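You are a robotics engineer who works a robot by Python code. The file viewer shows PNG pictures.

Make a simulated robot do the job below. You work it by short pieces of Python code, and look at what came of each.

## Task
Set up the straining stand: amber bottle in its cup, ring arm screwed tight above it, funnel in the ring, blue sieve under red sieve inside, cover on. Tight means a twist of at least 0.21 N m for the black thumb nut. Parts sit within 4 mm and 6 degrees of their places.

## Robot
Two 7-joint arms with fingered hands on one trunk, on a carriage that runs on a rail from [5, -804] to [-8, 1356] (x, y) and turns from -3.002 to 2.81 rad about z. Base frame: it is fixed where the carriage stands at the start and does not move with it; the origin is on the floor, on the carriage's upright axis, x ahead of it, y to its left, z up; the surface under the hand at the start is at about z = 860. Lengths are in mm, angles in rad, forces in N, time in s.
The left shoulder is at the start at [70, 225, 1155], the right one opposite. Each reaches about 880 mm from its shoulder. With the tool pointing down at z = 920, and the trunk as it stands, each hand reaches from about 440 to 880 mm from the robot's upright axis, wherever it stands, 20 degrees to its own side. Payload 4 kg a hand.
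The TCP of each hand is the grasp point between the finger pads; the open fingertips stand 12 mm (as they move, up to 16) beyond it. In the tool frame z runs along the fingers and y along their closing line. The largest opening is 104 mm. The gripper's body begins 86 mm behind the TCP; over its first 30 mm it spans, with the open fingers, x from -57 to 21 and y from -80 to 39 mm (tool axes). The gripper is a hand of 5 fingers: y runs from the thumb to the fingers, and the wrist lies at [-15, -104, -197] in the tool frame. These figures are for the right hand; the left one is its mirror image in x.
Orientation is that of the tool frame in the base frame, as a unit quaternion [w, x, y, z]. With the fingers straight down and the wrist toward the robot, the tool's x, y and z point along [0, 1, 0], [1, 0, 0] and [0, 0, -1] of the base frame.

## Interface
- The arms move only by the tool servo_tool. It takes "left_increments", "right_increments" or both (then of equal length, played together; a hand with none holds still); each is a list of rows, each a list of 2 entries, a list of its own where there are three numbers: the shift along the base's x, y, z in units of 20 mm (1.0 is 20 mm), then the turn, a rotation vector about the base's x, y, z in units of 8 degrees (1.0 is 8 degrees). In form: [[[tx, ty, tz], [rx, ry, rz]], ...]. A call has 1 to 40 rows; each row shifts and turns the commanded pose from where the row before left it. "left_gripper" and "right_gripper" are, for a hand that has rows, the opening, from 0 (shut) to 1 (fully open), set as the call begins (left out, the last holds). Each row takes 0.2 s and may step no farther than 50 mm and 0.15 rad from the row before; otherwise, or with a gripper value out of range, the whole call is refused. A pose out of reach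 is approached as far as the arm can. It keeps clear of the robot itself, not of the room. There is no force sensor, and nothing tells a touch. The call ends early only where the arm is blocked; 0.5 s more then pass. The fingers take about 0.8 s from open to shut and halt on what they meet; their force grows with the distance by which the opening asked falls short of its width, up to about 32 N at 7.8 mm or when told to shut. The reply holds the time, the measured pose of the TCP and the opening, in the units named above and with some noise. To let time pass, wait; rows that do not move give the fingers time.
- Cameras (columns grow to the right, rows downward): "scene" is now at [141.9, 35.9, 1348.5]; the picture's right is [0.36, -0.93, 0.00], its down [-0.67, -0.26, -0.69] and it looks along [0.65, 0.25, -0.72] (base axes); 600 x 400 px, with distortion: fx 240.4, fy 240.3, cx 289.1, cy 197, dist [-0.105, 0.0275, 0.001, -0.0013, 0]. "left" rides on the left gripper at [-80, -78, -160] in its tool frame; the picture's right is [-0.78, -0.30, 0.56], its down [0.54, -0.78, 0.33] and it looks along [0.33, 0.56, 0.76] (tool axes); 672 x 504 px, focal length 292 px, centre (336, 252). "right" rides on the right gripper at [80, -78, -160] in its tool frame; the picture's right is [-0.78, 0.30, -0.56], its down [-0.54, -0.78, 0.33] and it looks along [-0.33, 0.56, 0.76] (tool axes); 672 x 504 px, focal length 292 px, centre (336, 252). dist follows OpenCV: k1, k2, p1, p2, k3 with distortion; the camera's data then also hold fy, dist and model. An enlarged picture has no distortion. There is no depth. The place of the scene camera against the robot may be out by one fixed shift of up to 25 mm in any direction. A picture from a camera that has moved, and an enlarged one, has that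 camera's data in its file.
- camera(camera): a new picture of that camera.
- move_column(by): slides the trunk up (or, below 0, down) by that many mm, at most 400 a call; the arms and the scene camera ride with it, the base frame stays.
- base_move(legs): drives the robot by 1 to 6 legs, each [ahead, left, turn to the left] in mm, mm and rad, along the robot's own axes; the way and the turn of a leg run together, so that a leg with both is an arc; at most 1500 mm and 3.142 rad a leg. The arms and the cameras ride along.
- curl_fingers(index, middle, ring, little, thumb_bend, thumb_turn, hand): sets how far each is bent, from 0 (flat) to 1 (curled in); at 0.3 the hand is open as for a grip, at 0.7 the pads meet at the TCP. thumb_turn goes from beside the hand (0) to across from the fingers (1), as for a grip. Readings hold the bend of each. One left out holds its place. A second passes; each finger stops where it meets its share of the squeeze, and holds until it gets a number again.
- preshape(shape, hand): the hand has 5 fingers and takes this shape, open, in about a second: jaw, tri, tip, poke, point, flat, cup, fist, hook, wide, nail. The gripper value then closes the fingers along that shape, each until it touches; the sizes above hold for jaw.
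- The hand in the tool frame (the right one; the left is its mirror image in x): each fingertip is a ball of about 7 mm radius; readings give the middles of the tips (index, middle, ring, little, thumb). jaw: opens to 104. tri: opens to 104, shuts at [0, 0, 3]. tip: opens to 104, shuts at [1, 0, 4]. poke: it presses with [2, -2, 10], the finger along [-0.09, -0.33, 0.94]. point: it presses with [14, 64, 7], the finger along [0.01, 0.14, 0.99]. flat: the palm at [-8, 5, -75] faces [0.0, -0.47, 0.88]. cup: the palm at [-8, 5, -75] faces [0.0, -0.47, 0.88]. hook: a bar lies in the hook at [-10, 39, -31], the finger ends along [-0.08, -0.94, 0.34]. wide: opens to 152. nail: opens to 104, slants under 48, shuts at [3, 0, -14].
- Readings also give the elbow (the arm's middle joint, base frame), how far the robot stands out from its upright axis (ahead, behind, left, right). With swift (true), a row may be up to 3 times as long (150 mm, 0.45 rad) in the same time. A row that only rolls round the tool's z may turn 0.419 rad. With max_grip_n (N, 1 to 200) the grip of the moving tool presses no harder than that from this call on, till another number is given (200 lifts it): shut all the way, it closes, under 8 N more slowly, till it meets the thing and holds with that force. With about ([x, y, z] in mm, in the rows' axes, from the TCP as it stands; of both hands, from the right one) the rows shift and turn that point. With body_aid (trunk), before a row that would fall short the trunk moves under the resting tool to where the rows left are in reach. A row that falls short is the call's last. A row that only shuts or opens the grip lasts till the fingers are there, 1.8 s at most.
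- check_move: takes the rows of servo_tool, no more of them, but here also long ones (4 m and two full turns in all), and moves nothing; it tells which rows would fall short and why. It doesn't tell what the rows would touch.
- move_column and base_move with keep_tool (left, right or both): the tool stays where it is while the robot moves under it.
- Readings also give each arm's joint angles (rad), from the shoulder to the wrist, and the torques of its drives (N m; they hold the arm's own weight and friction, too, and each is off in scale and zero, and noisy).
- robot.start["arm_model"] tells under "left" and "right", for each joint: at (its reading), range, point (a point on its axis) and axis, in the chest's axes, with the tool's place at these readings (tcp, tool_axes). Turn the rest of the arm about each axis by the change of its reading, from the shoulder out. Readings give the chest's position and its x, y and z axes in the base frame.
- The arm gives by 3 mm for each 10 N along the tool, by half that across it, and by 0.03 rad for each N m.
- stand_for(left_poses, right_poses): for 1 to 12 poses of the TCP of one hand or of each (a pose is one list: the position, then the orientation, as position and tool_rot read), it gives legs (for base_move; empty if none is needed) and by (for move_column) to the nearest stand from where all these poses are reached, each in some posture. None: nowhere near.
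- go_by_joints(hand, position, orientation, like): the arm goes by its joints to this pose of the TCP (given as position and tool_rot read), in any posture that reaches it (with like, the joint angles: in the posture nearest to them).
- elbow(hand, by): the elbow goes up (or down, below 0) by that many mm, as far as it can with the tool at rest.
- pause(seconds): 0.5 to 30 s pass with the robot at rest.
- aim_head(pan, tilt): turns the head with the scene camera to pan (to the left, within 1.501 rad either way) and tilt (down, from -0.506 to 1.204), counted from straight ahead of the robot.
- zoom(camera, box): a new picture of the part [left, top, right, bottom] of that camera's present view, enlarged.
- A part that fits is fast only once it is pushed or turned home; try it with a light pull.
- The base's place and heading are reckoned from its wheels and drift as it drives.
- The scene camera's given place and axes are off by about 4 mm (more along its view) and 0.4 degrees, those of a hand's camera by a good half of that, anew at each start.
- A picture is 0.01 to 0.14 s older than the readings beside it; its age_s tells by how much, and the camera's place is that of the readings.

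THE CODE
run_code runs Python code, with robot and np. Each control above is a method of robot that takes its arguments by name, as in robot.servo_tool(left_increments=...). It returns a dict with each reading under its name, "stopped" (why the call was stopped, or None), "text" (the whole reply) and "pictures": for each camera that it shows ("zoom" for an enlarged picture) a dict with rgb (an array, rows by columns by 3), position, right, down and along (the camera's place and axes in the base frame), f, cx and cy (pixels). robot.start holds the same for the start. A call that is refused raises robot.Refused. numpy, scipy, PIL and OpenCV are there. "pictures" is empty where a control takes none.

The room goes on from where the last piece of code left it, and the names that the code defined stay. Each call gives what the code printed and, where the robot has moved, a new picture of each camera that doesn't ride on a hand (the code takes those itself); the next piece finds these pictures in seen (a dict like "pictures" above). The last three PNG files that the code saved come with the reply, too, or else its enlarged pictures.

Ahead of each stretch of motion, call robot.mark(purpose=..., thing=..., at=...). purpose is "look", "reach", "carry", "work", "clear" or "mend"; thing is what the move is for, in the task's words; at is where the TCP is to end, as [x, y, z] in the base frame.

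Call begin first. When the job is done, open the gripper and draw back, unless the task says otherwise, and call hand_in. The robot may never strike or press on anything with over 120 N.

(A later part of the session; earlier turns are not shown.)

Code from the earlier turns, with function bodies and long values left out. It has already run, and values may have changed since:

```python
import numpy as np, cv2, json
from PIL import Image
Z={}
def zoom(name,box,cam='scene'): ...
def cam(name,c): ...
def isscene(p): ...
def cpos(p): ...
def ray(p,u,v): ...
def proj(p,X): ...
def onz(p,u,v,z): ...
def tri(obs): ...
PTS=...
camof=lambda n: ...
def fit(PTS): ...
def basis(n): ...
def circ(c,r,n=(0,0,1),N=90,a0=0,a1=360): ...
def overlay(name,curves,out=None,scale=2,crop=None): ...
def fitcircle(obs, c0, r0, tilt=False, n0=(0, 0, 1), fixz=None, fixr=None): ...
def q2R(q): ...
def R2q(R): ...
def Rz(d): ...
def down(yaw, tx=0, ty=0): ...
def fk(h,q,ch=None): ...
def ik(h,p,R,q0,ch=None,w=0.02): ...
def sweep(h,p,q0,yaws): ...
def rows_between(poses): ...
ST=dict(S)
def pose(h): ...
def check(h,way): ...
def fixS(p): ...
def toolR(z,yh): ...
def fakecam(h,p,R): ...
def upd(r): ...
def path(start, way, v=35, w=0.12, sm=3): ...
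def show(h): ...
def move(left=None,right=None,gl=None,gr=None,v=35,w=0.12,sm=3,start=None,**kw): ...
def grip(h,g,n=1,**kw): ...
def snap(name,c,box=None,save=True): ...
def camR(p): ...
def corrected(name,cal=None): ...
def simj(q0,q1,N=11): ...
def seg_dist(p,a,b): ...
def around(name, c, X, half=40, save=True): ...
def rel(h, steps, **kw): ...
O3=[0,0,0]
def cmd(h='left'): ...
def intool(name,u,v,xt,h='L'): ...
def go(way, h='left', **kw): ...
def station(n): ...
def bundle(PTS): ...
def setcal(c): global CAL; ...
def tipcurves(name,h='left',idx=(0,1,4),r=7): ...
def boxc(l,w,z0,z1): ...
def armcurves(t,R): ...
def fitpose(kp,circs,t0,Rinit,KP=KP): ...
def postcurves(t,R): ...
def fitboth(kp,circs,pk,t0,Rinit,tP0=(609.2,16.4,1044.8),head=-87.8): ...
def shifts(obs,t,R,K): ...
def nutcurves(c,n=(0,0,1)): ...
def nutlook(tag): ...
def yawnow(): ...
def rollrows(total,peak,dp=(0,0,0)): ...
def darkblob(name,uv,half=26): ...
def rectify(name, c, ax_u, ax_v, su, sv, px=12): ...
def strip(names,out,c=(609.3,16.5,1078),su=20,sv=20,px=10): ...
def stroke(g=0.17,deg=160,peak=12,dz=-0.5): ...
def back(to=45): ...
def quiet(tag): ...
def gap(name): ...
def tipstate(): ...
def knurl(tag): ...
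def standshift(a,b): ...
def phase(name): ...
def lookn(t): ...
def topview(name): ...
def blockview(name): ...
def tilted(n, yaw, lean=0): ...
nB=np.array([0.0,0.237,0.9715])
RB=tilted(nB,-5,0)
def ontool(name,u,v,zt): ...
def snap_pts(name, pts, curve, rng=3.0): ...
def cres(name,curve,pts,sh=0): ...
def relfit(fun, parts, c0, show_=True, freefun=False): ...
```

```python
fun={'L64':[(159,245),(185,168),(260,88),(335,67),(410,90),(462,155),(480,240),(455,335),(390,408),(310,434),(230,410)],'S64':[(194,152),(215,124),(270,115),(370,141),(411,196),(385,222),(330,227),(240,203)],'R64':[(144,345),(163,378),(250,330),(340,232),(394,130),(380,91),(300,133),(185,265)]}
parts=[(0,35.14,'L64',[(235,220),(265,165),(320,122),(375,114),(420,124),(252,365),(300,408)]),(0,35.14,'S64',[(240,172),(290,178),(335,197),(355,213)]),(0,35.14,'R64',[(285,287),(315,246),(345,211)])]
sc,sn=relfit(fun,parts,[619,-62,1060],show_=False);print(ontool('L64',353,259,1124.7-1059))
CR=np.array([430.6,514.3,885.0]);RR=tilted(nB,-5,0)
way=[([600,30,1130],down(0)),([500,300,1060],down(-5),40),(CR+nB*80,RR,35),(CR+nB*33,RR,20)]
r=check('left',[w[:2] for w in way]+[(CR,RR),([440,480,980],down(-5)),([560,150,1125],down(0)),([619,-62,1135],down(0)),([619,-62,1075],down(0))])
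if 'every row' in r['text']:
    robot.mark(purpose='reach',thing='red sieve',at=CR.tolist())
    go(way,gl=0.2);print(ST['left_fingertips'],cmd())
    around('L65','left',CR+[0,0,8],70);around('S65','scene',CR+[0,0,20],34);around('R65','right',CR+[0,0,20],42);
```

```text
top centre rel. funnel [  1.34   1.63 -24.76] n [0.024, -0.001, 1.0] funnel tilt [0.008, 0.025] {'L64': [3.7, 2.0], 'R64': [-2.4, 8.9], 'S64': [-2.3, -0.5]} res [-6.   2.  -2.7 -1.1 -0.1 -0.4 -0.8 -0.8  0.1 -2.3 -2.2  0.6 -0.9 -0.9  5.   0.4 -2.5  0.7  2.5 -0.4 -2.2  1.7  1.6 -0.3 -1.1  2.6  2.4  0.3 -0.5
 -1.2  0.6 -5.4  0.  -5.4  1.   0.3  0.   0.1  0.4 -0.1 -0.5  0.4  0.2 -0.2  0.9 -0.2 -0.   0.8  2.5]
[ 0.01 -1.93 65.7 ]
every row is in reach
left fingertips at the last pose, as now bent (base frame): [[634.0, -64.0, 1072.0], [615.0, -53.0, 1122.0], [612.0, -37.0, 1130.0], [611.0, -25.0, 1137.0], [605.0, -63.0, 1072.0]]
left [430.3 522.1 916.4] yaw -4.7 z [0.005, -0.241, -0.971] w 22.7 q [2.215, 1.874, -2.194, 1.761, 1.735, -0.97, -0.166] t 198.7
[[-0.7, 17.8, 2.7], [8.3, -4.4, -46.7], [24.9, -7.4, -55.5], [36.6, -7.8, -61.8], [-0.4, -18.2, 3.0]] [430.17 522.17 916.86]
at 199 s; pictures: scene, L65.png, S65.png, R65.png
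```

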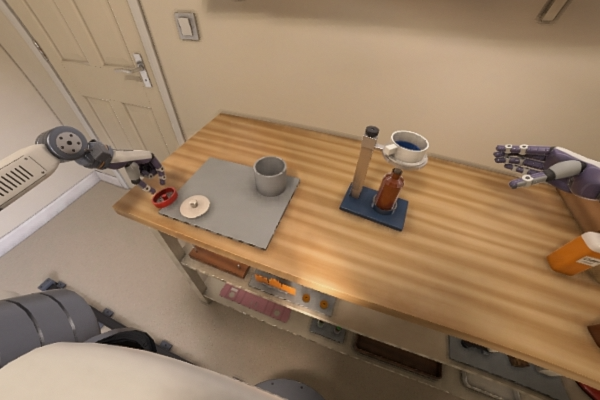

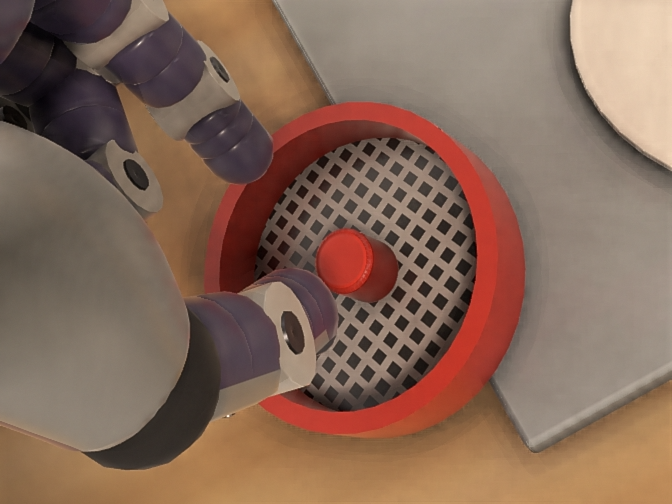

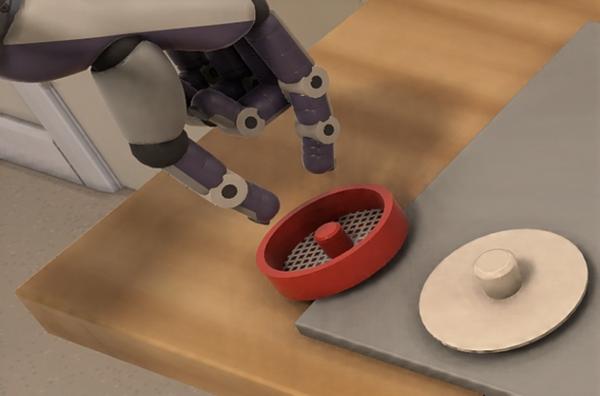

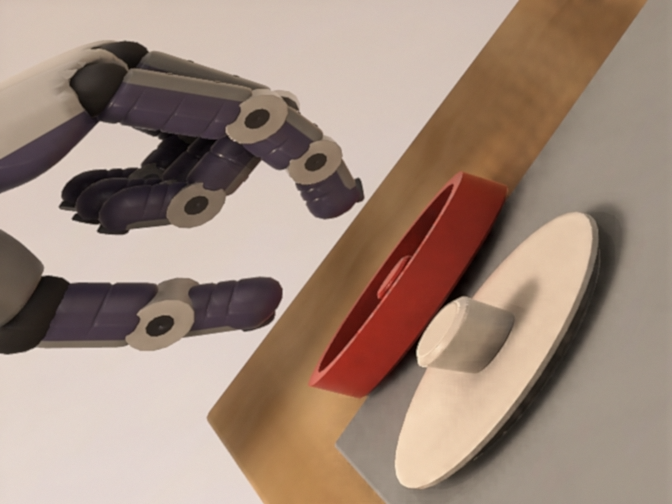

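```python
obs={'L65':[(205,270),(225,195),(290,122),(362,102),(435,125),(480,180),(496,255),(482,325),(435,392),(345,434),(285,420)],'S65':[(256,257),(290,212),(365,184),(393,200),(350,252),(280,277)]}
re=fitcircle(obs,CR,35,True,n0=nB,fixr=35.14)
re1=fitcircle({'L65':obs['L65']},CR,35,True,n0=nB,fixr=35.14)
k,e=tri([('L65',343,260),('S65',328,230),('R65',394,277),('L3c',154,337)]);print(k,e,onz('L65',343,260,k[2]))
CR=onz('L65',343,260,884.0)+nB*1.2;print(CR)
r=check('left',[(CR,RR),([440,480,980],down(-5)),([560,150,1125],down(0)),([619,-62,1135],down(0)),([619,-62,1075],down(0))])
go([(CR+nB*16+[0.4,0,0],RR,12),(CR-nB*1.5+[0.4,0,0],RR,7)],sm=1.5)
print(cmd(),'wanted',CR-nB*1.5)
around('L66','left',CR,70);around('S66','scene',CR+[0,0,20],34);around('R66','right',CR+[0,0,20],42);
```

```text
c [432.03 515.72 885.17] r 35.14 n [0.02 0.23 0.97] tilt 13.4 rms 0.51
c [433.08 515.71 883.22] r 35.14 n [0.01 0.23 0.97] tilt 13.1 rms 0.12
[430.19 513.39 884.57] [1.86 0.93 2.37 0.86] [431.56 514.83 884.57]
[431.81 515.19 885.17]
every row is in reach
left fingertips at the last pose, as now bent (base frame): [[636.0, -63.0, 1073.0], [615.0, -53.0, 1123.0], [612.0, -37.0, 1131.0], [611.0, -25.0, 1138.0], [601.0, -62.0, 1073.0]]
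left [433.8 515.  884.8] yaw -4.6 z [-0.004, -0.233, -0.972] w 22.7 q [2.086, 1.827, -2.218, 1.756, 1.768, -0.826, -0.182] t 200.3
[432.33 514.78 883.67] wanted [431.81 514.83 883.71]
at 200 s; pictures: scene, L66.png, S66.png, R66.png
```

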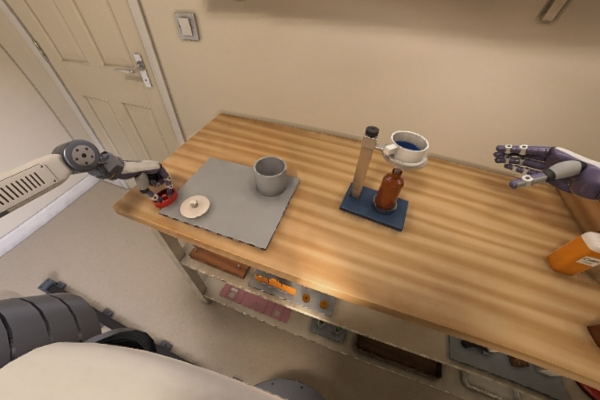

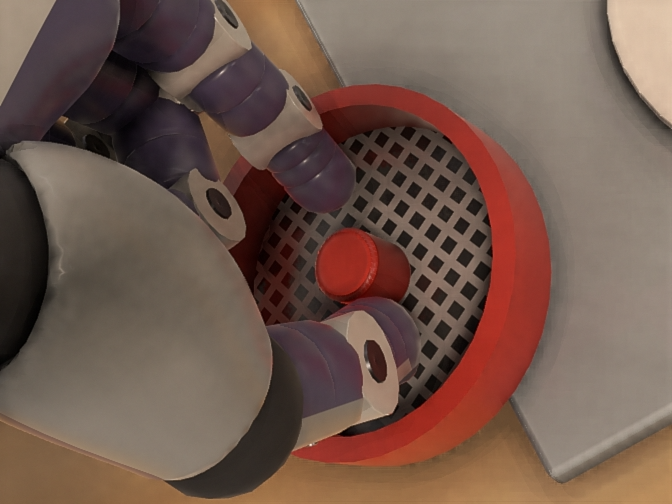

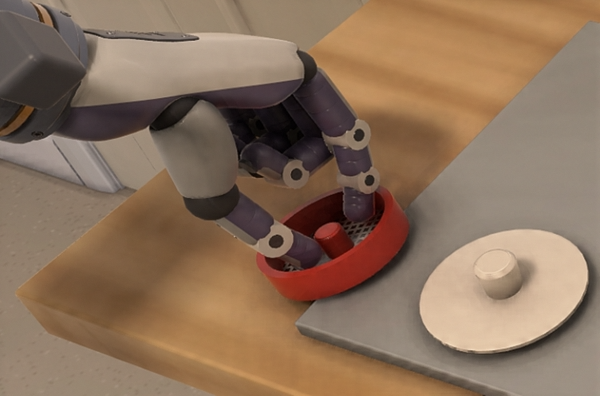

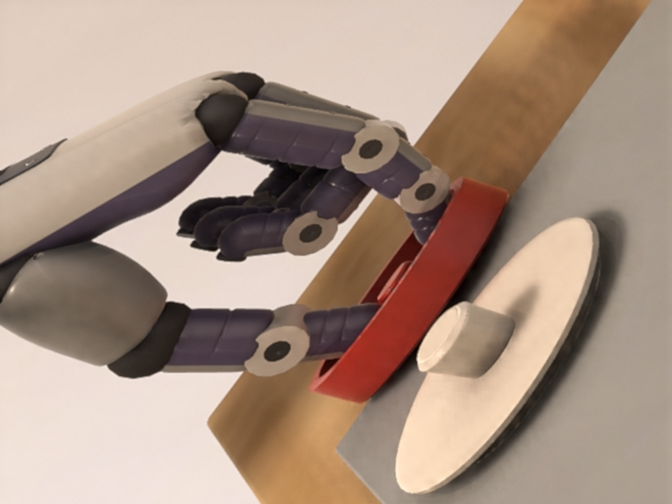

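```python
p,R=pose('left');k=ontool('L66',343,262,0.5);print(k,'blue was',ontool('L59',334,251,-1))
d=R[:,0]*(k[0] if abs(k[0])>0.8 else 0)*0.8+R[:,1]*(k[1]+0.7)*0.7+R[:,2]*0.7
print(d)
rel('left',[(d,O3,1)])
grip('left',0,max_grip_n=8)
around('L67','left',CR,70);
```

```text
[-0.35 -3.91  0.5 ] blue was [-0.31  0.89 -1.  ]
[-2.24  0.02 -0.71]
left [430.1 514.2 884.1] yaw -4.6 z [-0.004, -0.233, -0.972] w 22.7 q [2.084, 1.836, -2.213, 1.761, 1.765, -0.829, -0.182] t 200.8
tq [2.95, -8.27, 7.48, 2.68, 0.14, 0.68, 0.26]
left [429.8 514.2 883.9] yaw -4.6 z [-0.004, -0.233, -0.972] w 15.2 q [2.082, 1.836, -2.213, 1.761, 1.765, -0.829, -0.182] t 202.0
[[-1.3, 14.0, 3.1], [9.7, -4.2, -50.2], [24.6, -7.5, -57.9], [35.9, -8.1, -63.2], [0.5, -10.8, 1.6]] [0.65, 0.94, 0.97, 0.98, 0.66, 1.0]
at 202 s; pictures: scene, L67.png
```

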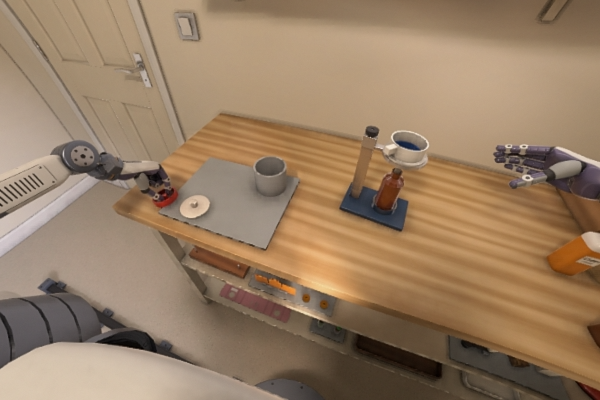

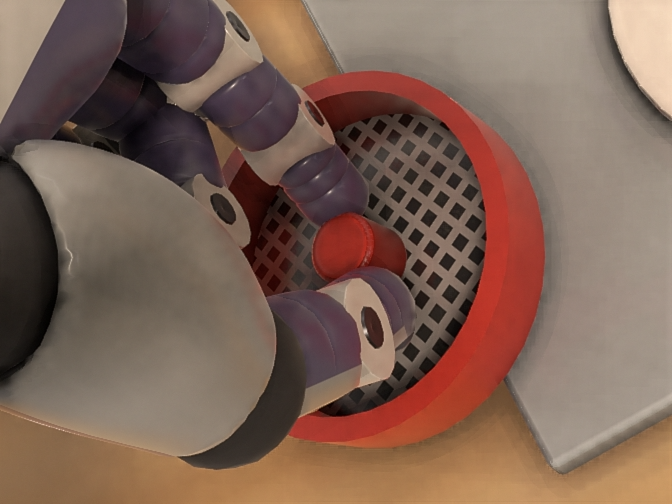

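```python
robot.mark(purpose='carry',thing='red sieve',at=[619.5,-61.5,1078])
c=cmd()
way=[(c+[0,2,22],RB,10),([445,470,990],down(-5),28),([560,150,1125],down(0)),([619.5,-61.5,1135],down(0),28),([619.5,-61.5,1109],down(0),14)]
r=check('left',[w[:2] for w in way])
if 'every row' in r['text']:
    go(way,w=0.08)
    print(ST['left_fingertips'],cmd())
    around('L68','left',[619,-62,1095],90);around('S68','scene',[619,-62,1085],34);around('R68','right',[619,-62,1090],60);
```

```text
every row is in reach
left fingertips at the last pose, as now bent (base frame): [[634.0, -62.0, 1105.0], [616.0, -52.0, 1158.0], [613.0, -36.0, 1166.0], [612.0, -25.0, 1172.0], [609.0, -61.0, 1106.0]]
left [ 619.5  -60.1 1110.4] yaw -0.2 z [0.004, -0.01, -1.0] w 14.4 q [2.026, 0.12, -1.751, 1.347, 1.426, -1.325, 1.265] t 208.1
[[-0.4, 12.9, 3.4], [8.0, -2.9, -54.5], [24.5, -4.9, -61.7], [36.8, -6.7, -68.1], [0.6, -12.2, 1.8]] [ 619.07  -61.46 1109.33]
at 208 s; pictures: scene, L68.png, S68.png, R68.png
```

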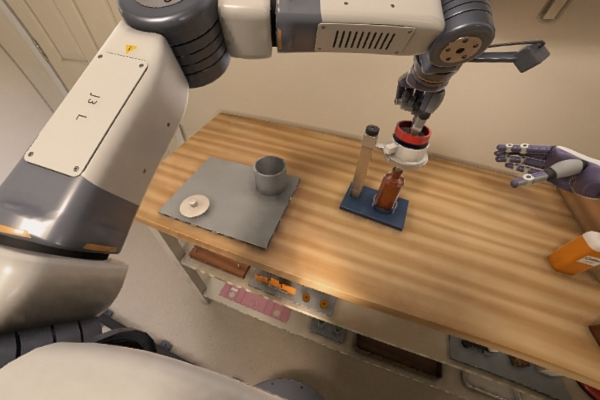

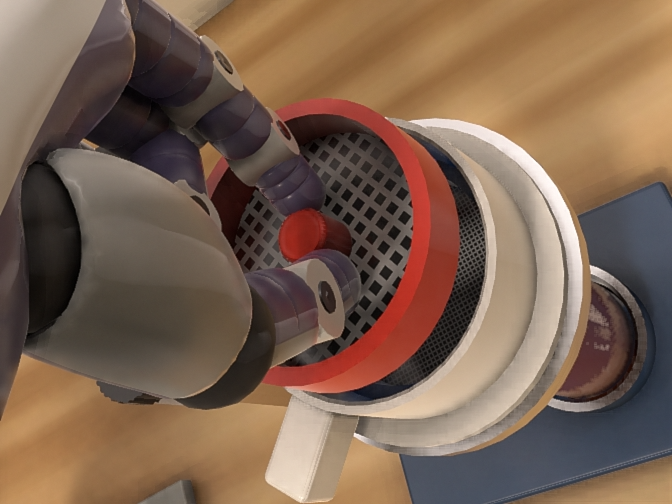

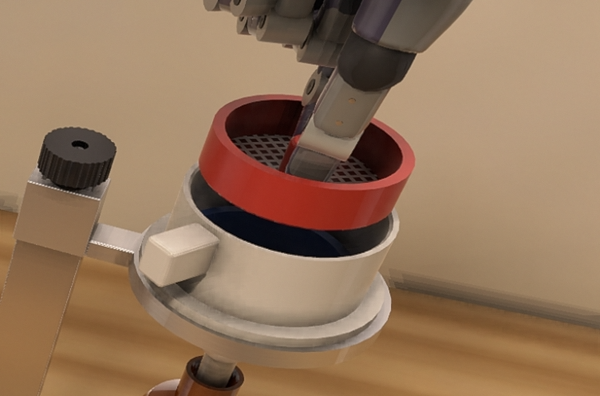

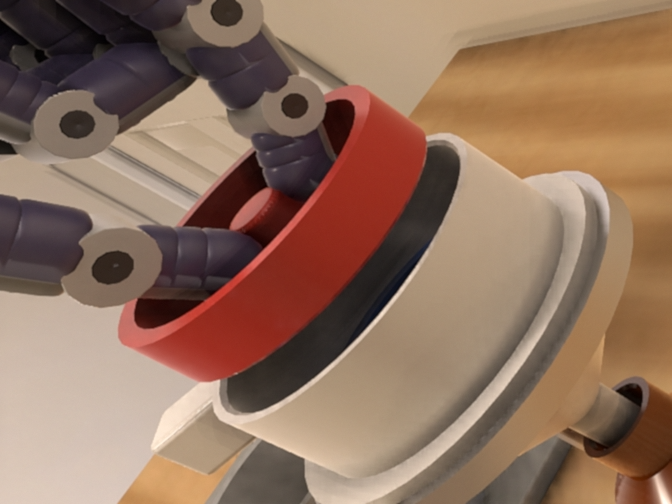

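```python
fun={'L68':[(425,131),(465,168),(492,222),(496,282),(472,346),(425,393),(352,416)],'S68':[(182,188),(190,212),(230,243),(290,258),(350,260),(386,245),(399,226)],'R68':[(213,402),(236,422),(296,391),(365,331),(425,252),(462,177),(457,138),(436,134)]}
parts=[(0,35.14,'L68',[(220,162),(288,106),(332,97),(386,120),(420,170),(430,225),(415,290),(366,360),(296,386)]),(16.7,35.14,'L68',[(450,185),(459,240),(444,300),(400,363),(345,391)]),
(0,35.14,'S68',[(213,120),(240,98),(275,94),(395,131),(415,160),(394,183),(335,188),(255,167)]),(16.7,35.14,'S68',[(200,170),(235,203),(285,224),(335,230),(375,224)]),
(0,35.14,'R68',[(119,328),(133,348),(203,314),(290,229),(355,145),(368,94),(350,86),(217,181)]),(16.7,35.14,'R68',[(205,381),(270,351),(350,279),(408,202),(426,150)])]
sc,sn=relfit(fun,parts,[619.5,-60,1112])
```

```text
top centre rel. funnel [ 1.82  0.95 25.03] n [0.023, -0.015, 1.0] funnel tilt [-0.002, 0.013] {'L68': [0.0, -0.0], 'R68': [-8.3, 9.8], 'S68': [-1.7, 0.1]} res [-0.7  6.3 -1.7 -1.5 -0.5 -0.1 -0.5  0.1 -0.3 -1.9  1.6  1.  -1.   0.6 -0.5 -1.9  1.8  0.4 -0.4  0.5 -3.4 -0.9 -0.9 -0.8 -0.6 -0.1 -0.1 -0.5 -0.
 -0.3 -0.5  0.4  0.5  1.2  0.2 -0.5 -0.1  0.9  0.4  0.2  0.  -0.2 -0.3 -0.5  1.   0.3  0.6  0.8  0.4 -1.3 -4.1 -0.2  0.1  0.  -3.3 -0.6  5.1 -0.1
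 -0.  -0.4  0.1  0.3  0.  -0.  -0.8  1.  -0.2  0.  -0.2  1.3]
at 208 s; pictures: ov_L68.png, ov_R68.png, ov_S68.png
```

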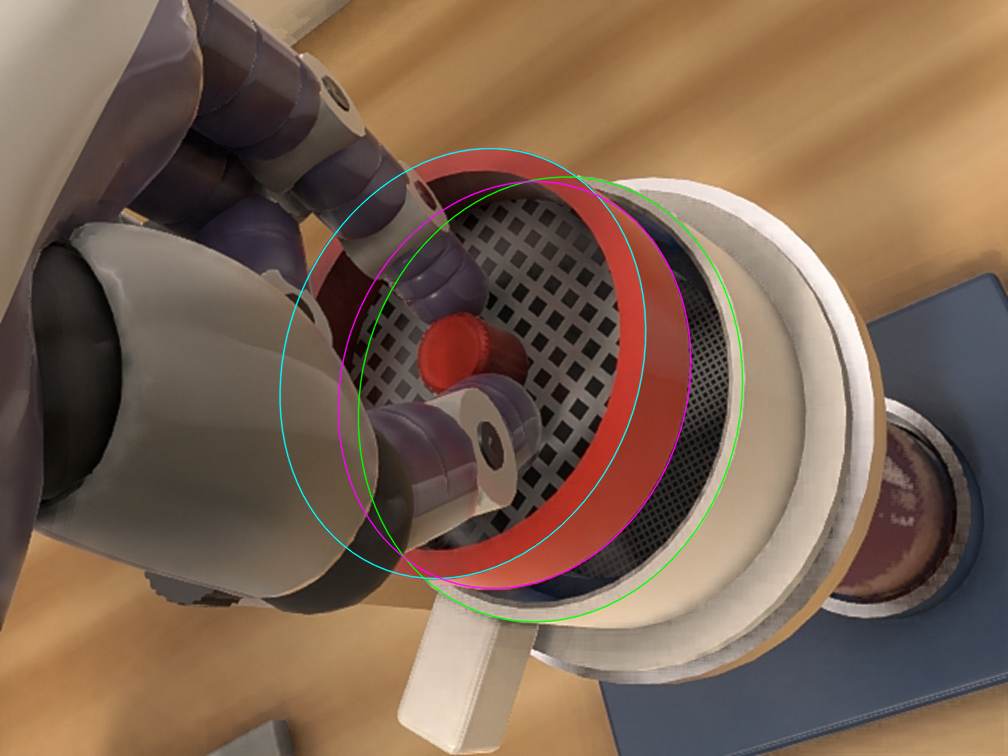

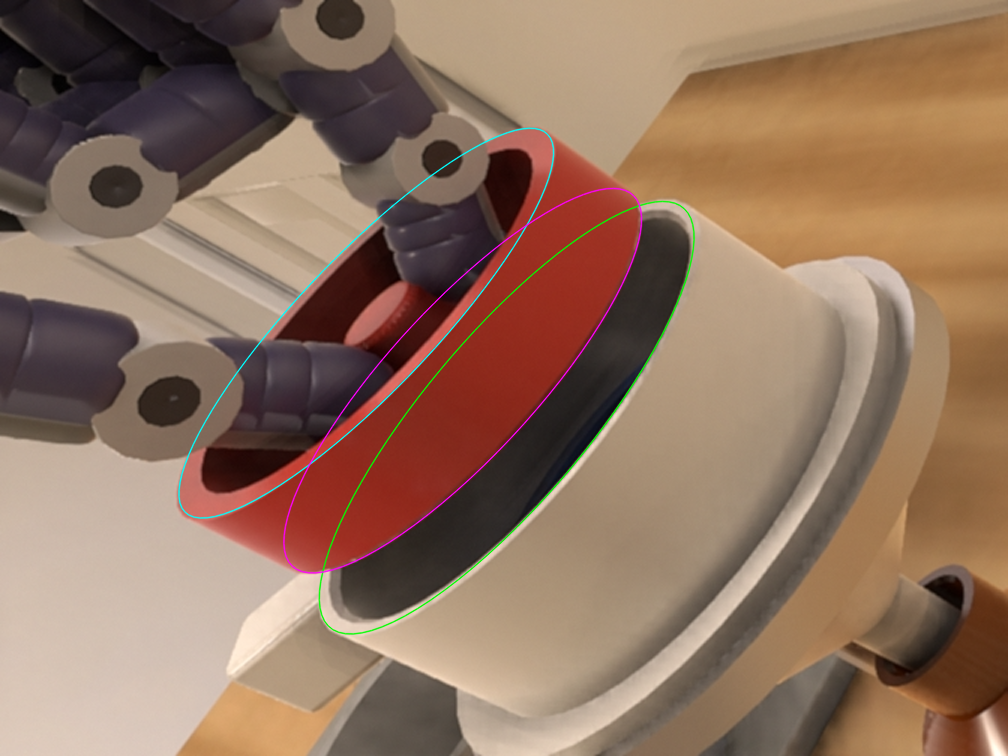

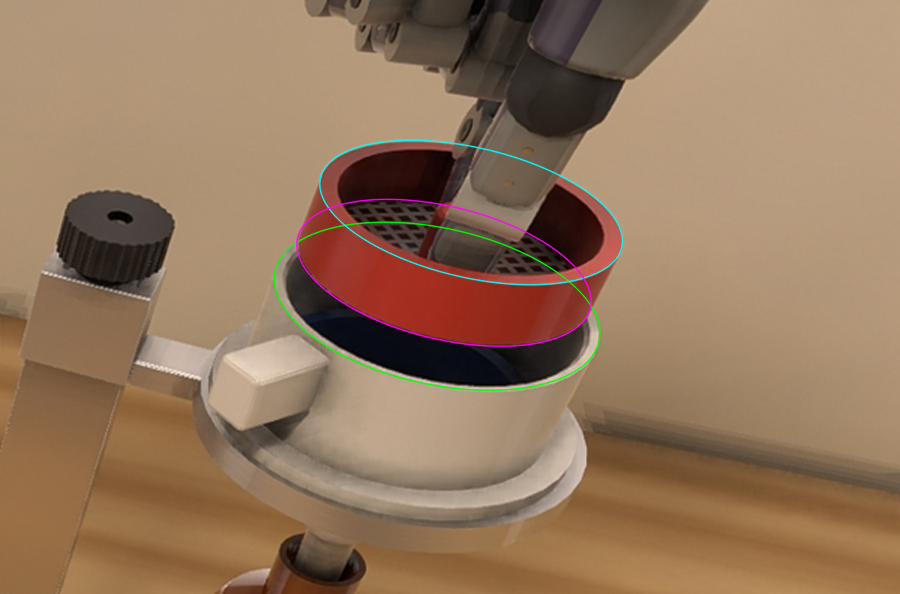

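```python
rel('left',[([-1.5,-0.9,-3],[-1.1,-1.2,0],2),([0,0,-12],O3,3)])
print(ST['left_fingertips'],cmd())
around('L69','left',[619,-62,1085],90);around('S69','scene',[619,-62,1085],34);around('R69','right',[619,-62,1090],60);
```

```text
left [ 617.8  -61.9 1094.3] yaw -0.1 z [0.024, -0.024, -0.999] w 14.4 q [2.021, 0.134, -1.785, 1.403, 1.395, -1.278, 1.328] t 209.6
tq [17.92, 1.92, 5.87, -1.05, -0.95, 0.25, 0.29]
[[-0.4, 12.9, 3.4], [8.0, -2.9, -54.5], [24.5, -4.9, -61.7], [36.8, -6.7, -68.1], [0.6, -12.2, 1.8]] [ 617.58  -62.17 1093.8 ]
at 210 s; pictures: scene, L69.png, S69.png, R69.png
```

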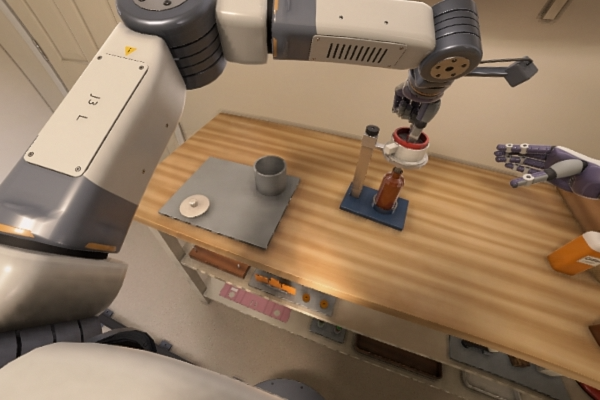

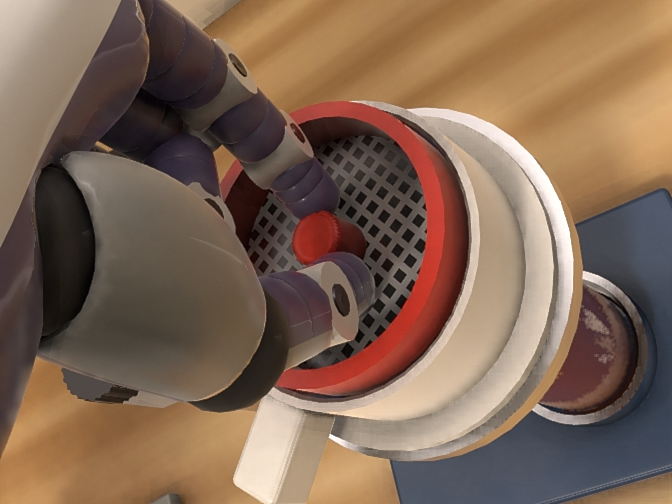

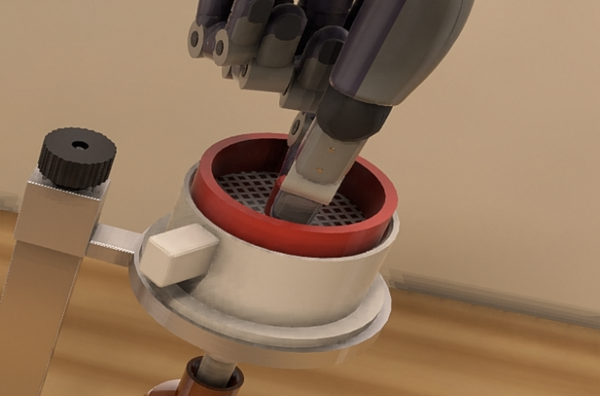

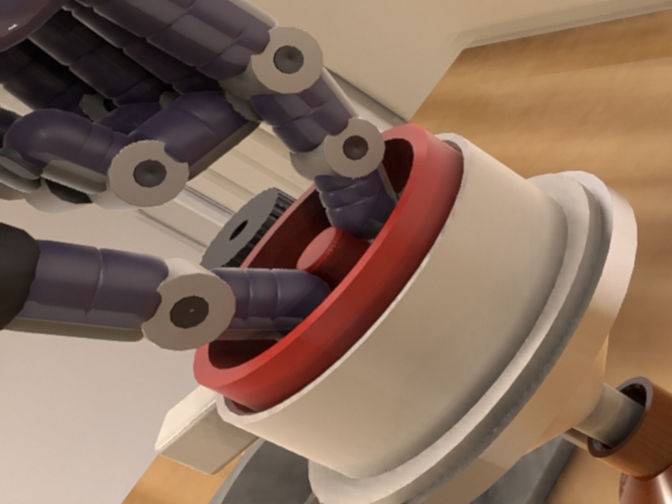

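```python
rel('left',[([0,0,-14],O3,3),([0,0,-4.5],O3,2)])
print(ST['left_fingertips'],cmd())
around('L70','left',[619,-62,1075],90,save=False);around('R70','right',[619,-62,1090],60,save=False)
robot.mark(purpose='clear',thing='red sieve',at=[619,-62,1125])
rel('left',[(O3,O3,2)],left_gripper=0.17);print(ST['left_fingertips'])
around('L71','left',[619,-62,1075],90,save=False);around('R71','right',[619,-62,1090],60,save=False)
Image.fromarray(np.hstack([Z['L70']['rgb'],Z['L71']['rgb']])).save('Lpair.png');Image.fromarray(np.hstack([Z['R70']['rgb'],Z['R71']['rgb']])).save('Rpair.png')
```

```text
left [ 617.4  -60.8 1075.7] yaw -0.1 z [0.027, -0.027, -0.999] w 14.9 q [1.995, 0.14, -1.799, 1.428, 1.36, -1.26, 1.36] t 211.0
tq [16.16, 0.8, 4.93, -0.6, -0.53, 0.12, 0.2]
[[-0.4, 12.9, 3.4], [8.0, -2.9, -54.5], [24.5, -4.9, -61.7], [36.8, -6.7, -68.1], [0.6, -12.2, 1.8]] [ 617.68  -62.27 1075.45]
left [ 618.2  -61.9 1074. ] yaw -0.1 z [0.025, -0.025, -0.999] w 16.3 q [1.993, 0.14, -1.799, 1.428, 1.36, -1.26, 1.36] t 211.6
tq [17.27, 0.1, 5.22, -0.83, -0.63, 0.06, 0.12]
[[-1.1, 14.4, 4.4], [8.0, -2.9, -54.5], [24.5, -4.9, -61.7], [36.8, -6.7, -68.1], [0.4, -12.9, 2.0]]
at 212 s; pictures: scene, Lpair.png, Rpair.png
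```

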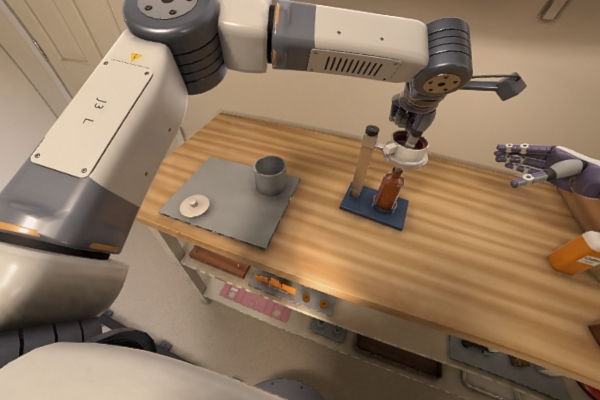

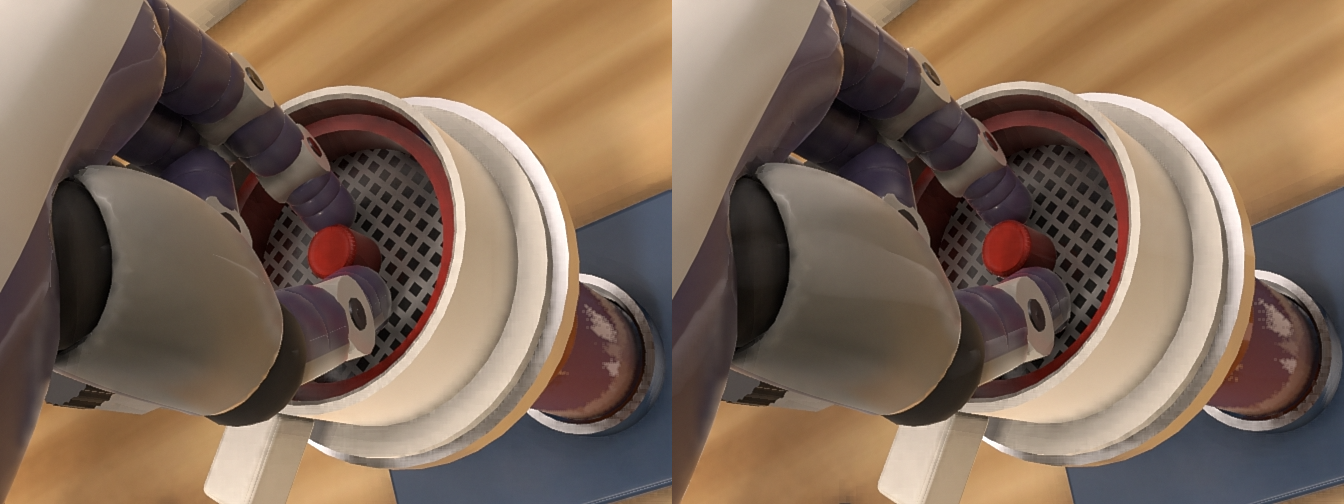

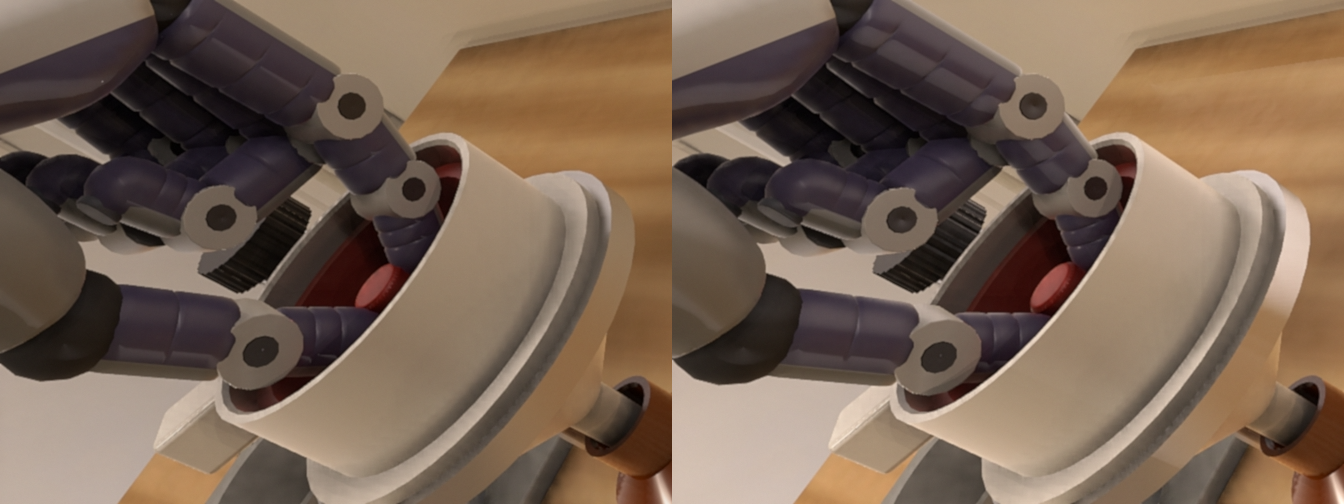

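```python
rel('left',[([0.5,0,3],O3,1),([0,0,12],O3,2),([0,0,34],O3,2)],left_gripper=0.21)
around('L72','left',[619,-62,1080],70);around('S72','scene',[619,-62,1070],34);around('R72','right',[619,-62,1070],60);
```

```text
left [ 617.8  -62.7 1123.9] yaw -0.1 z [0.024, -0.024, -0.999] w 24.2 q [2.056, 0.127, -1.752, 1.358, 1.436, -1.314, 1.276] t 213.0
tq [17.58, 1.25, 5.34, -1.05, -0.91, 0.4, 0.28]
at 213 s; pictures: scene, L72.png, S72.png, R72.png
```

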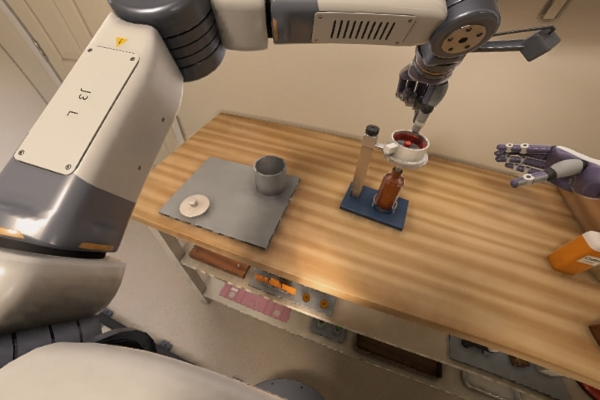

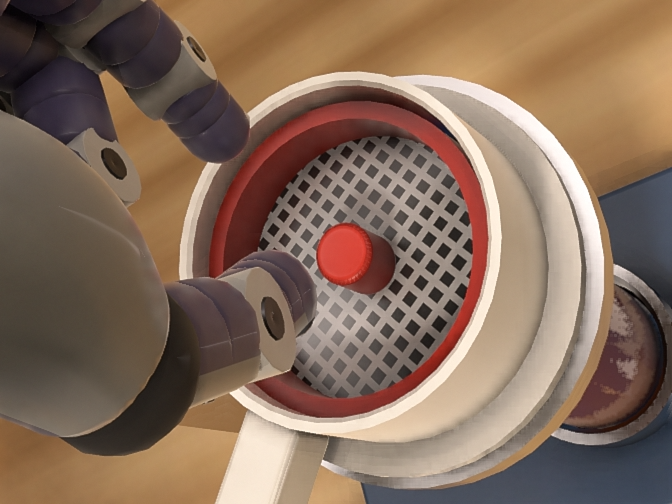

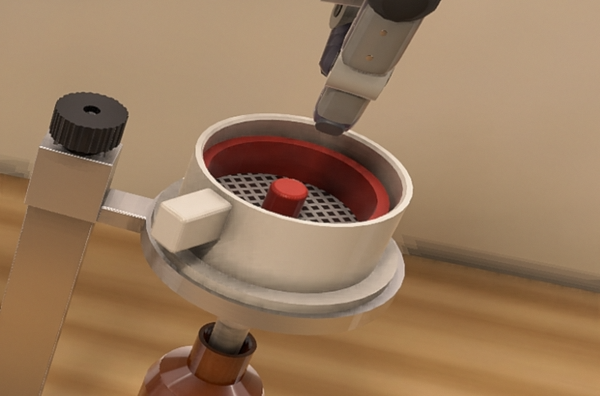

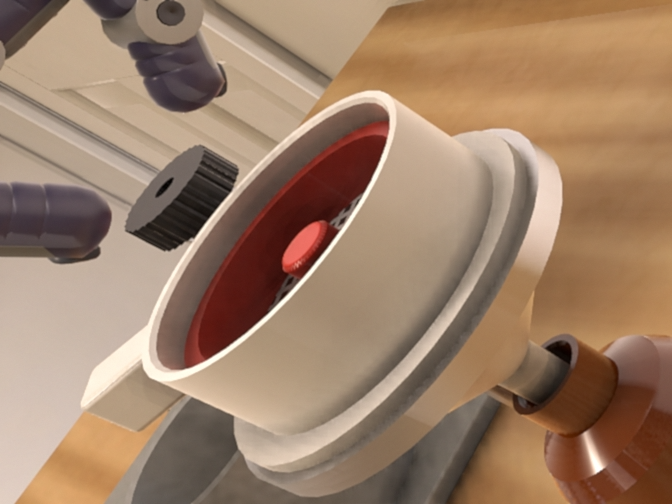

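```python
fun={'L72':[(179,255),(200,180),(275,95),(355,72),(430,95),(482,158),(501,240),(476,335),(410,410),(330,436),(250,413)],'S72':[(195,150),(216,123),(270,114),(370,140),(412,196),(385,222),(330,227),(240,202)],'R72':[(142,347),(163,380),(250,331),(340,233),(394,130),(380,91),(300,133),(185,265)]}
parts=[(0,35.14,'L72',[(209,250),(235,178),(295,117),(360,101),(420,115),(462,148),(275,395)]),(0,35.14,'S72',[(207,152),(250,136),(310,142),(365,168),(389,200)]),(0,35.14,'R72',[(186,350),(215,283),(280,197),(345,138),(380,123)])]
sc,sn=relfit(fun,parts,[619,-62,1077],show_=False)
print(tri([('L72',343,253),('S72',289,187),('R72',303,246)]))
KC,e=tri(PTS['cover']+[('S65',494,262),('R65',441,334)]);print(KC,e)
co=fitcircle({'Lc':[(319,200),(452,68),(592,212),(462,343)],'L3c':[(320,175),(445,48),(618,230),(495,357)],'S65':[(419,302),(525,229),(587,268),(480,349)]},[435,410,880],40)
way=[([595,30,1130],down(0)),([500,280,1050],down(-8),40),([435.5,411,975],down(-10),35),([435.5,411,922],down(-10),20)]
r=check('left',[w[:2] for w in way]+[([435.5,411,893],down(-10)),([445,400,980],down(-10)),([560,150,1130],down(0)),([619,-62,1140],down(0)),([619,-62,1100],down(0))])
if 'every row' in r['text']:
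    robot.mark(purpose='reach',thing='cover',at=[435.5,411,893])
    go(way,gl=0.32);print(ST['left_fingertips'],cmd())
    around('L73','left',KC,70);around('S73','scene',KC+[0,0,10],34);around('R73','right',KC+[0,0,10],42);
```

```text
top centre rel. funnel [ 0.04  1.11 -8.4 ] n [-0.011, 0.004, 1.0] funnel tilt [0.002, 0.003] {'L72': [2.6, -2.8], 'R72': [-5.3, 9.4], 'S72': [-1.6, 0.6]} res [-1.2 -1.4 -0.9  0.1 -0.4 -0.8 -0.7 -0.8 -0.1 -2.4 -0.2  0.5 -0.2 -0.8  3.3  0.2 -0.3 -0.7  2.4 -1.1 -3.8  3.9  3.4 -0.5 -1.5  6.6  7.1 -1.1 -0.4
  0.8  0.3  0.5 -3.5  0.5 -0.3 -0.3  0.2  0.4 -0.2 -4.2  3.4  3.8 -1.  -0.7  0.3 -0.3 -0.5  0.9 -0.2  0.1  0.2  0.3]
(array([ 617.95,  -61.48, 1077.23]), array([1.54, 0.94, 1.59]))
[433.97 409.59 898.07] [1.8  0.61 0.46 0.56 2.9 ]
c [434.11 409.61 881.15] r 39.67 n [0. 0. 1.] tilt 0.0 rms 0.52
every row is in reach
left fingertips at the last pose, as now bent (base frame): [[637.0, -61.0, 1096.0], [614.0, -52.0, 1149.0], [612.0, -36.0, 1155.0], [611.0, -25.0, 1162.0], [601.0, -61.0, 1098.0]]
left [433.3 411.1 921.7] yaw -10.0 z [0.001, -0.002, -1.0] w 36.1 q [1.951, 1.738, -2.03, 2.166, 1.269, -0.916, 0.342] t 217.6
[[-0.2, 24.3, 3.4], [9.1, -4.1, -47.3], [25.0, -7.7, -53.8], [35.9, -7.8, -61.7], [-0.6, -25.1, 2.3]] [435.66 411.21 922.2 ]
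at 218 s; pictures: scene, L73.png, S73.png, R73.png
```

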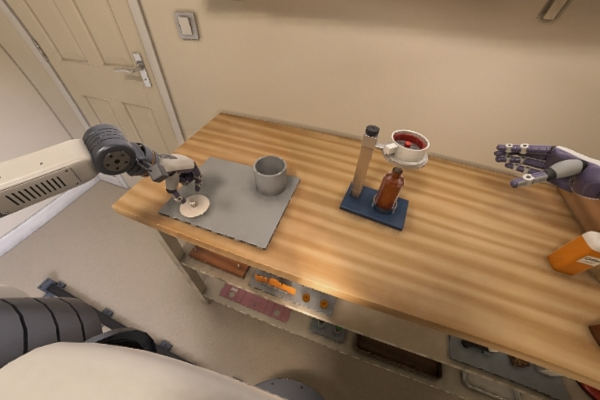

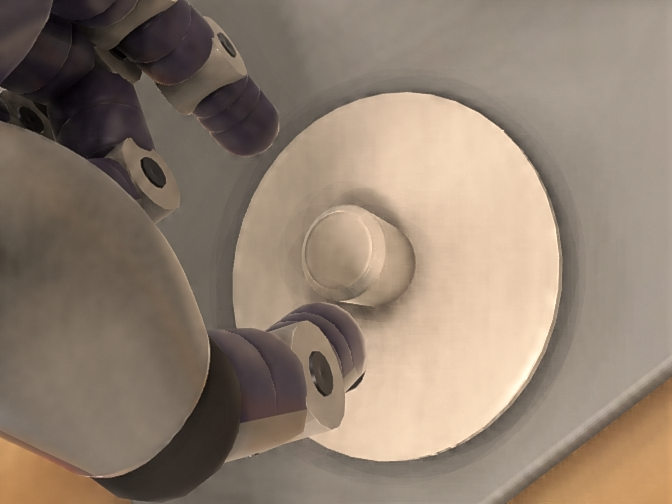

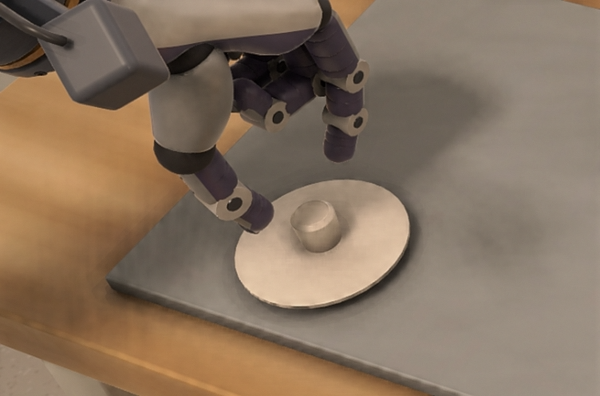

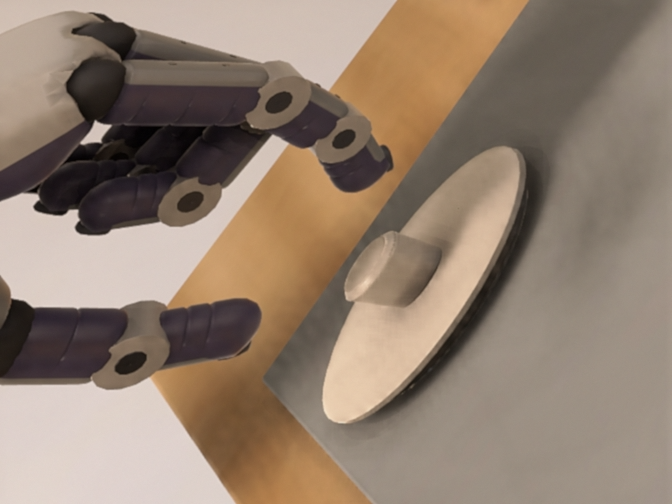

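```python
k=onz('L73',339,249,897.8);print(k,fitcircle({'L73':[(232,280),(270,165),(410,92),(510,140),(560,260),(520,395),(390,461)]},[435,410,881],40,fixr=39.8)[0])
c=cmd();d=np.array([k[0]+0.3,k[1],893.8])-c;print(d)
rel('left',[([d[0],d[1],-9],O3,1),([0,0,d[2]+13],O3,2),([0,0,-4],O3,1)])
around('L74','left',KC,70)
```

```text
c [433.46 409.21 879.94] r 39.80 n [0. 0. 1.] tilt 0.0 rms 0.29
[433.97 408.95 897.8 ] [433.46 409.21 879.94]
[ -1.39  -2.27 -28.4 ]
left [434.4 410.  892.3] yaw -10.0 z [0.003, -0.0, -1.0] w 36.1 q [1.894, 1.723, -2.082, 2.154, 1.196, -0.824, 0.382] t 218.9
tq [4.49, -4.91, 6.09, 2.66, -0.25, 0.89, 0.15]
at 219 s; pictures: scene, L74.png
```

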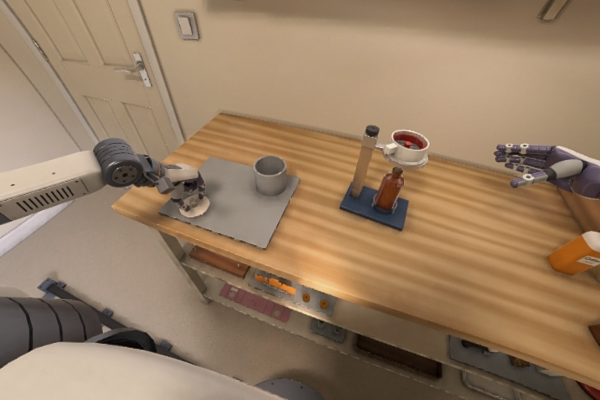

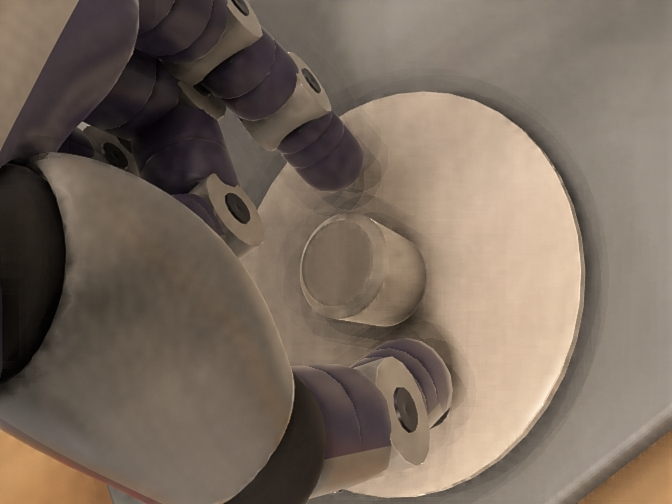

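```python
print(ontool('L74',338,264,-5.5))
grip('left',0,max_grip_n=12)
robot.mark(purpose='carry',thing='cover',at=[618.5,-62,1102])
c=cmd()
way=[(c+[0,0,22],down(-10),12),([448,390,990],down(-10),28),([560,140,1135],down(0)),([618.5,-62,1140],down(0),28),([618.5,-62,1117],down(0),14)]
r=check('left',[w[:2] for w in way])
if 'every row' in r['text']:
    go(way,w=0.08)
    print(ST['left_fingertips'],cmd())
    around('L75','left',[619,-62,1095],90);around('S75','scene',[619,-62,1085],34);around('R75','right',[619,-62,1090],60);
```

```text
[-0.12 -2.3  -5.5 ]
left [434.6 409.  892.6] yaw -10.0 z [0.003, -0.0, -1.0] w 17.1 q [1.895, 1.721, -2.08, 2.155, 1.196, -0.826, 0.384] t 220.5
[[-1.0, 11.6, 2.4], [8.4, -3.3, -48.7], [24.6, -6.7, -56.1], [36.3, -7.4, -63.6], [-0.5, -16.6, 1.8]] [0.66, 0.94, 0.96, 0.98, 0.62, 1.0]
every row is in reach
left fingertips at the last pose, as now bent (base frame): [[630.0, -63.0, 1115.0], [615.0, -53.0, 1167.0], [611.0, -37.0, 1175.0], [610.0, -26.0, 1182.0], [601.0, -62.0, 1116.0]]
left [ 620.2  -62.7 1118.4] yaw 0.0 z [-0.003, 0.0, -1.0] w 16.5 q [2.049, 0.101, -1.768, 1.319, 1.461, -1.326, 1.248] t 226.1
[[-1.4, 12.8, 4.0], [8.0, -2.0, -58.1], [25.2, -4.5, -64.2], [36.6, -5.9, -69.4], [-1.0, -15.2, 2.3]] [ 618.66  -62.88 1116.71]
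at 226 s; pictures: scene, L75.png, S75.png, R75.png
```

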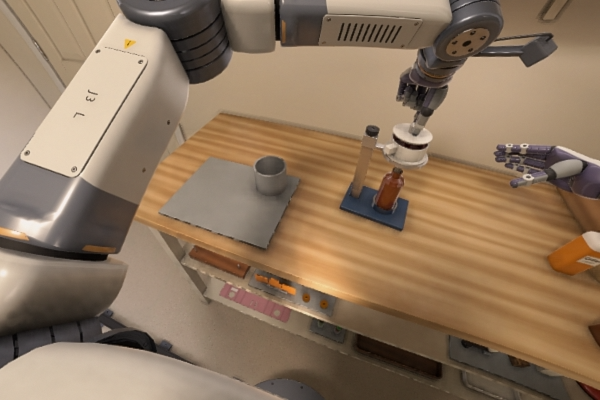

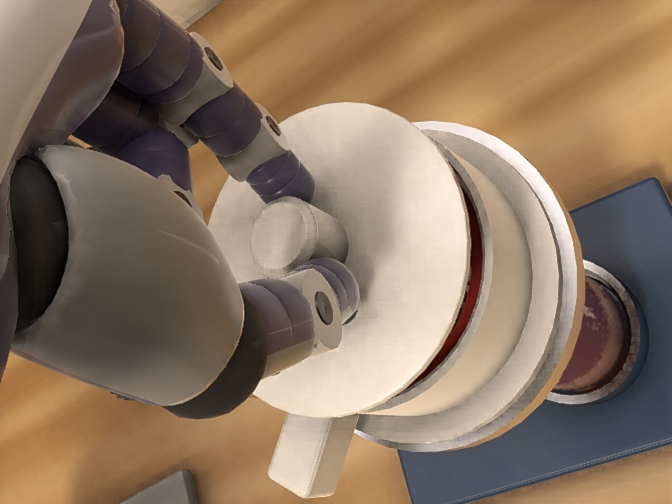

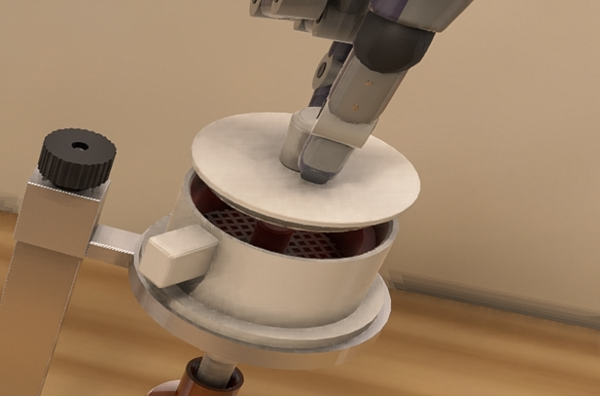

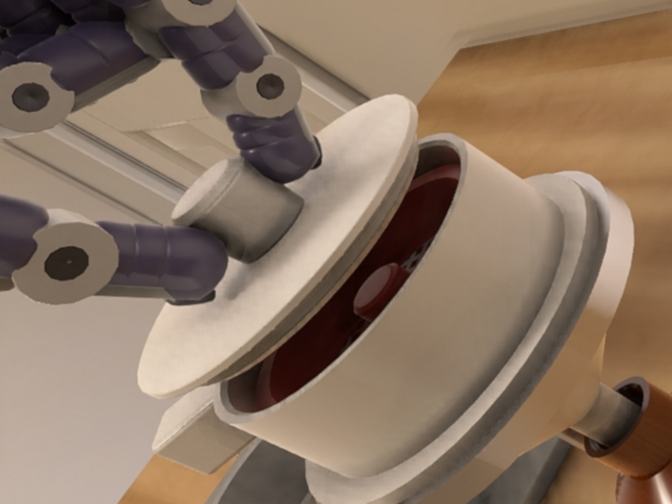

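```python
fun={'L75':[(465,168),(488,215),(493,275),(472,342),(425,391),(385,409)],'S75':[(182,188),(190,212),(230,243),(290,258),(350,260),(386,245),(399,226)],'R75':[(213,402),(236,422),(296,391),(365,331),(425,252),(462,177),(457,138),(436,134)]}
parts=[(0,39.8,'L75',[(212,205),(290,116),(345,102),(410,125),(455,180),(467,240),(450,320),(400,388),(325,416),(275,405)]),
(0,39.8,'S75',[(191,152),(210,123),(262,112),(390,145),(420,183),(395,212),(330,222),(240,197)]),
(0,39.8,'R75',[(138,370),(155,322),(345,115),(395,94),(411,120),(360,215),(270,318),(190,383)])]
sc,sn=relfit(fun,parts,[619,-62,1106])
```

```text
top centre rel. funnel [-0.41  0.76 16.36] n [0.007, 0.008, 1.0] funnel tilt [0.002, 0.01] {'L75': [2.2, 4.3], 'R75': [-7.5, 8.0], 'S75': [-2.0, -0.6]} res [-0.8 -0.4 -0.6 -0.5 -0.4 -0.5  0.4  0.  -1.7  1.7  1.4  3.2  0.  -1.  -3.1  0.9 -0.2 -0.3  1.9 -1.5 -0.1 -3.7 -4.3 -3.7 -0.6  0.   0.8  0.7 -2.6
 -1.3 -1.5 -0.3  0.9  1.1 -0.3 -0.7  0.  -0.1 -0.7 -0.9 -0.2  0.8 -2.3 -1.5 -0.1 -0.  -0.8  0.2  0.4 -0.8  0.8 -0.2 -0.1  0.2  1. ]
at 226 s; pictures: ov_L75.png, ov_R75.png, ov_S75.png
```

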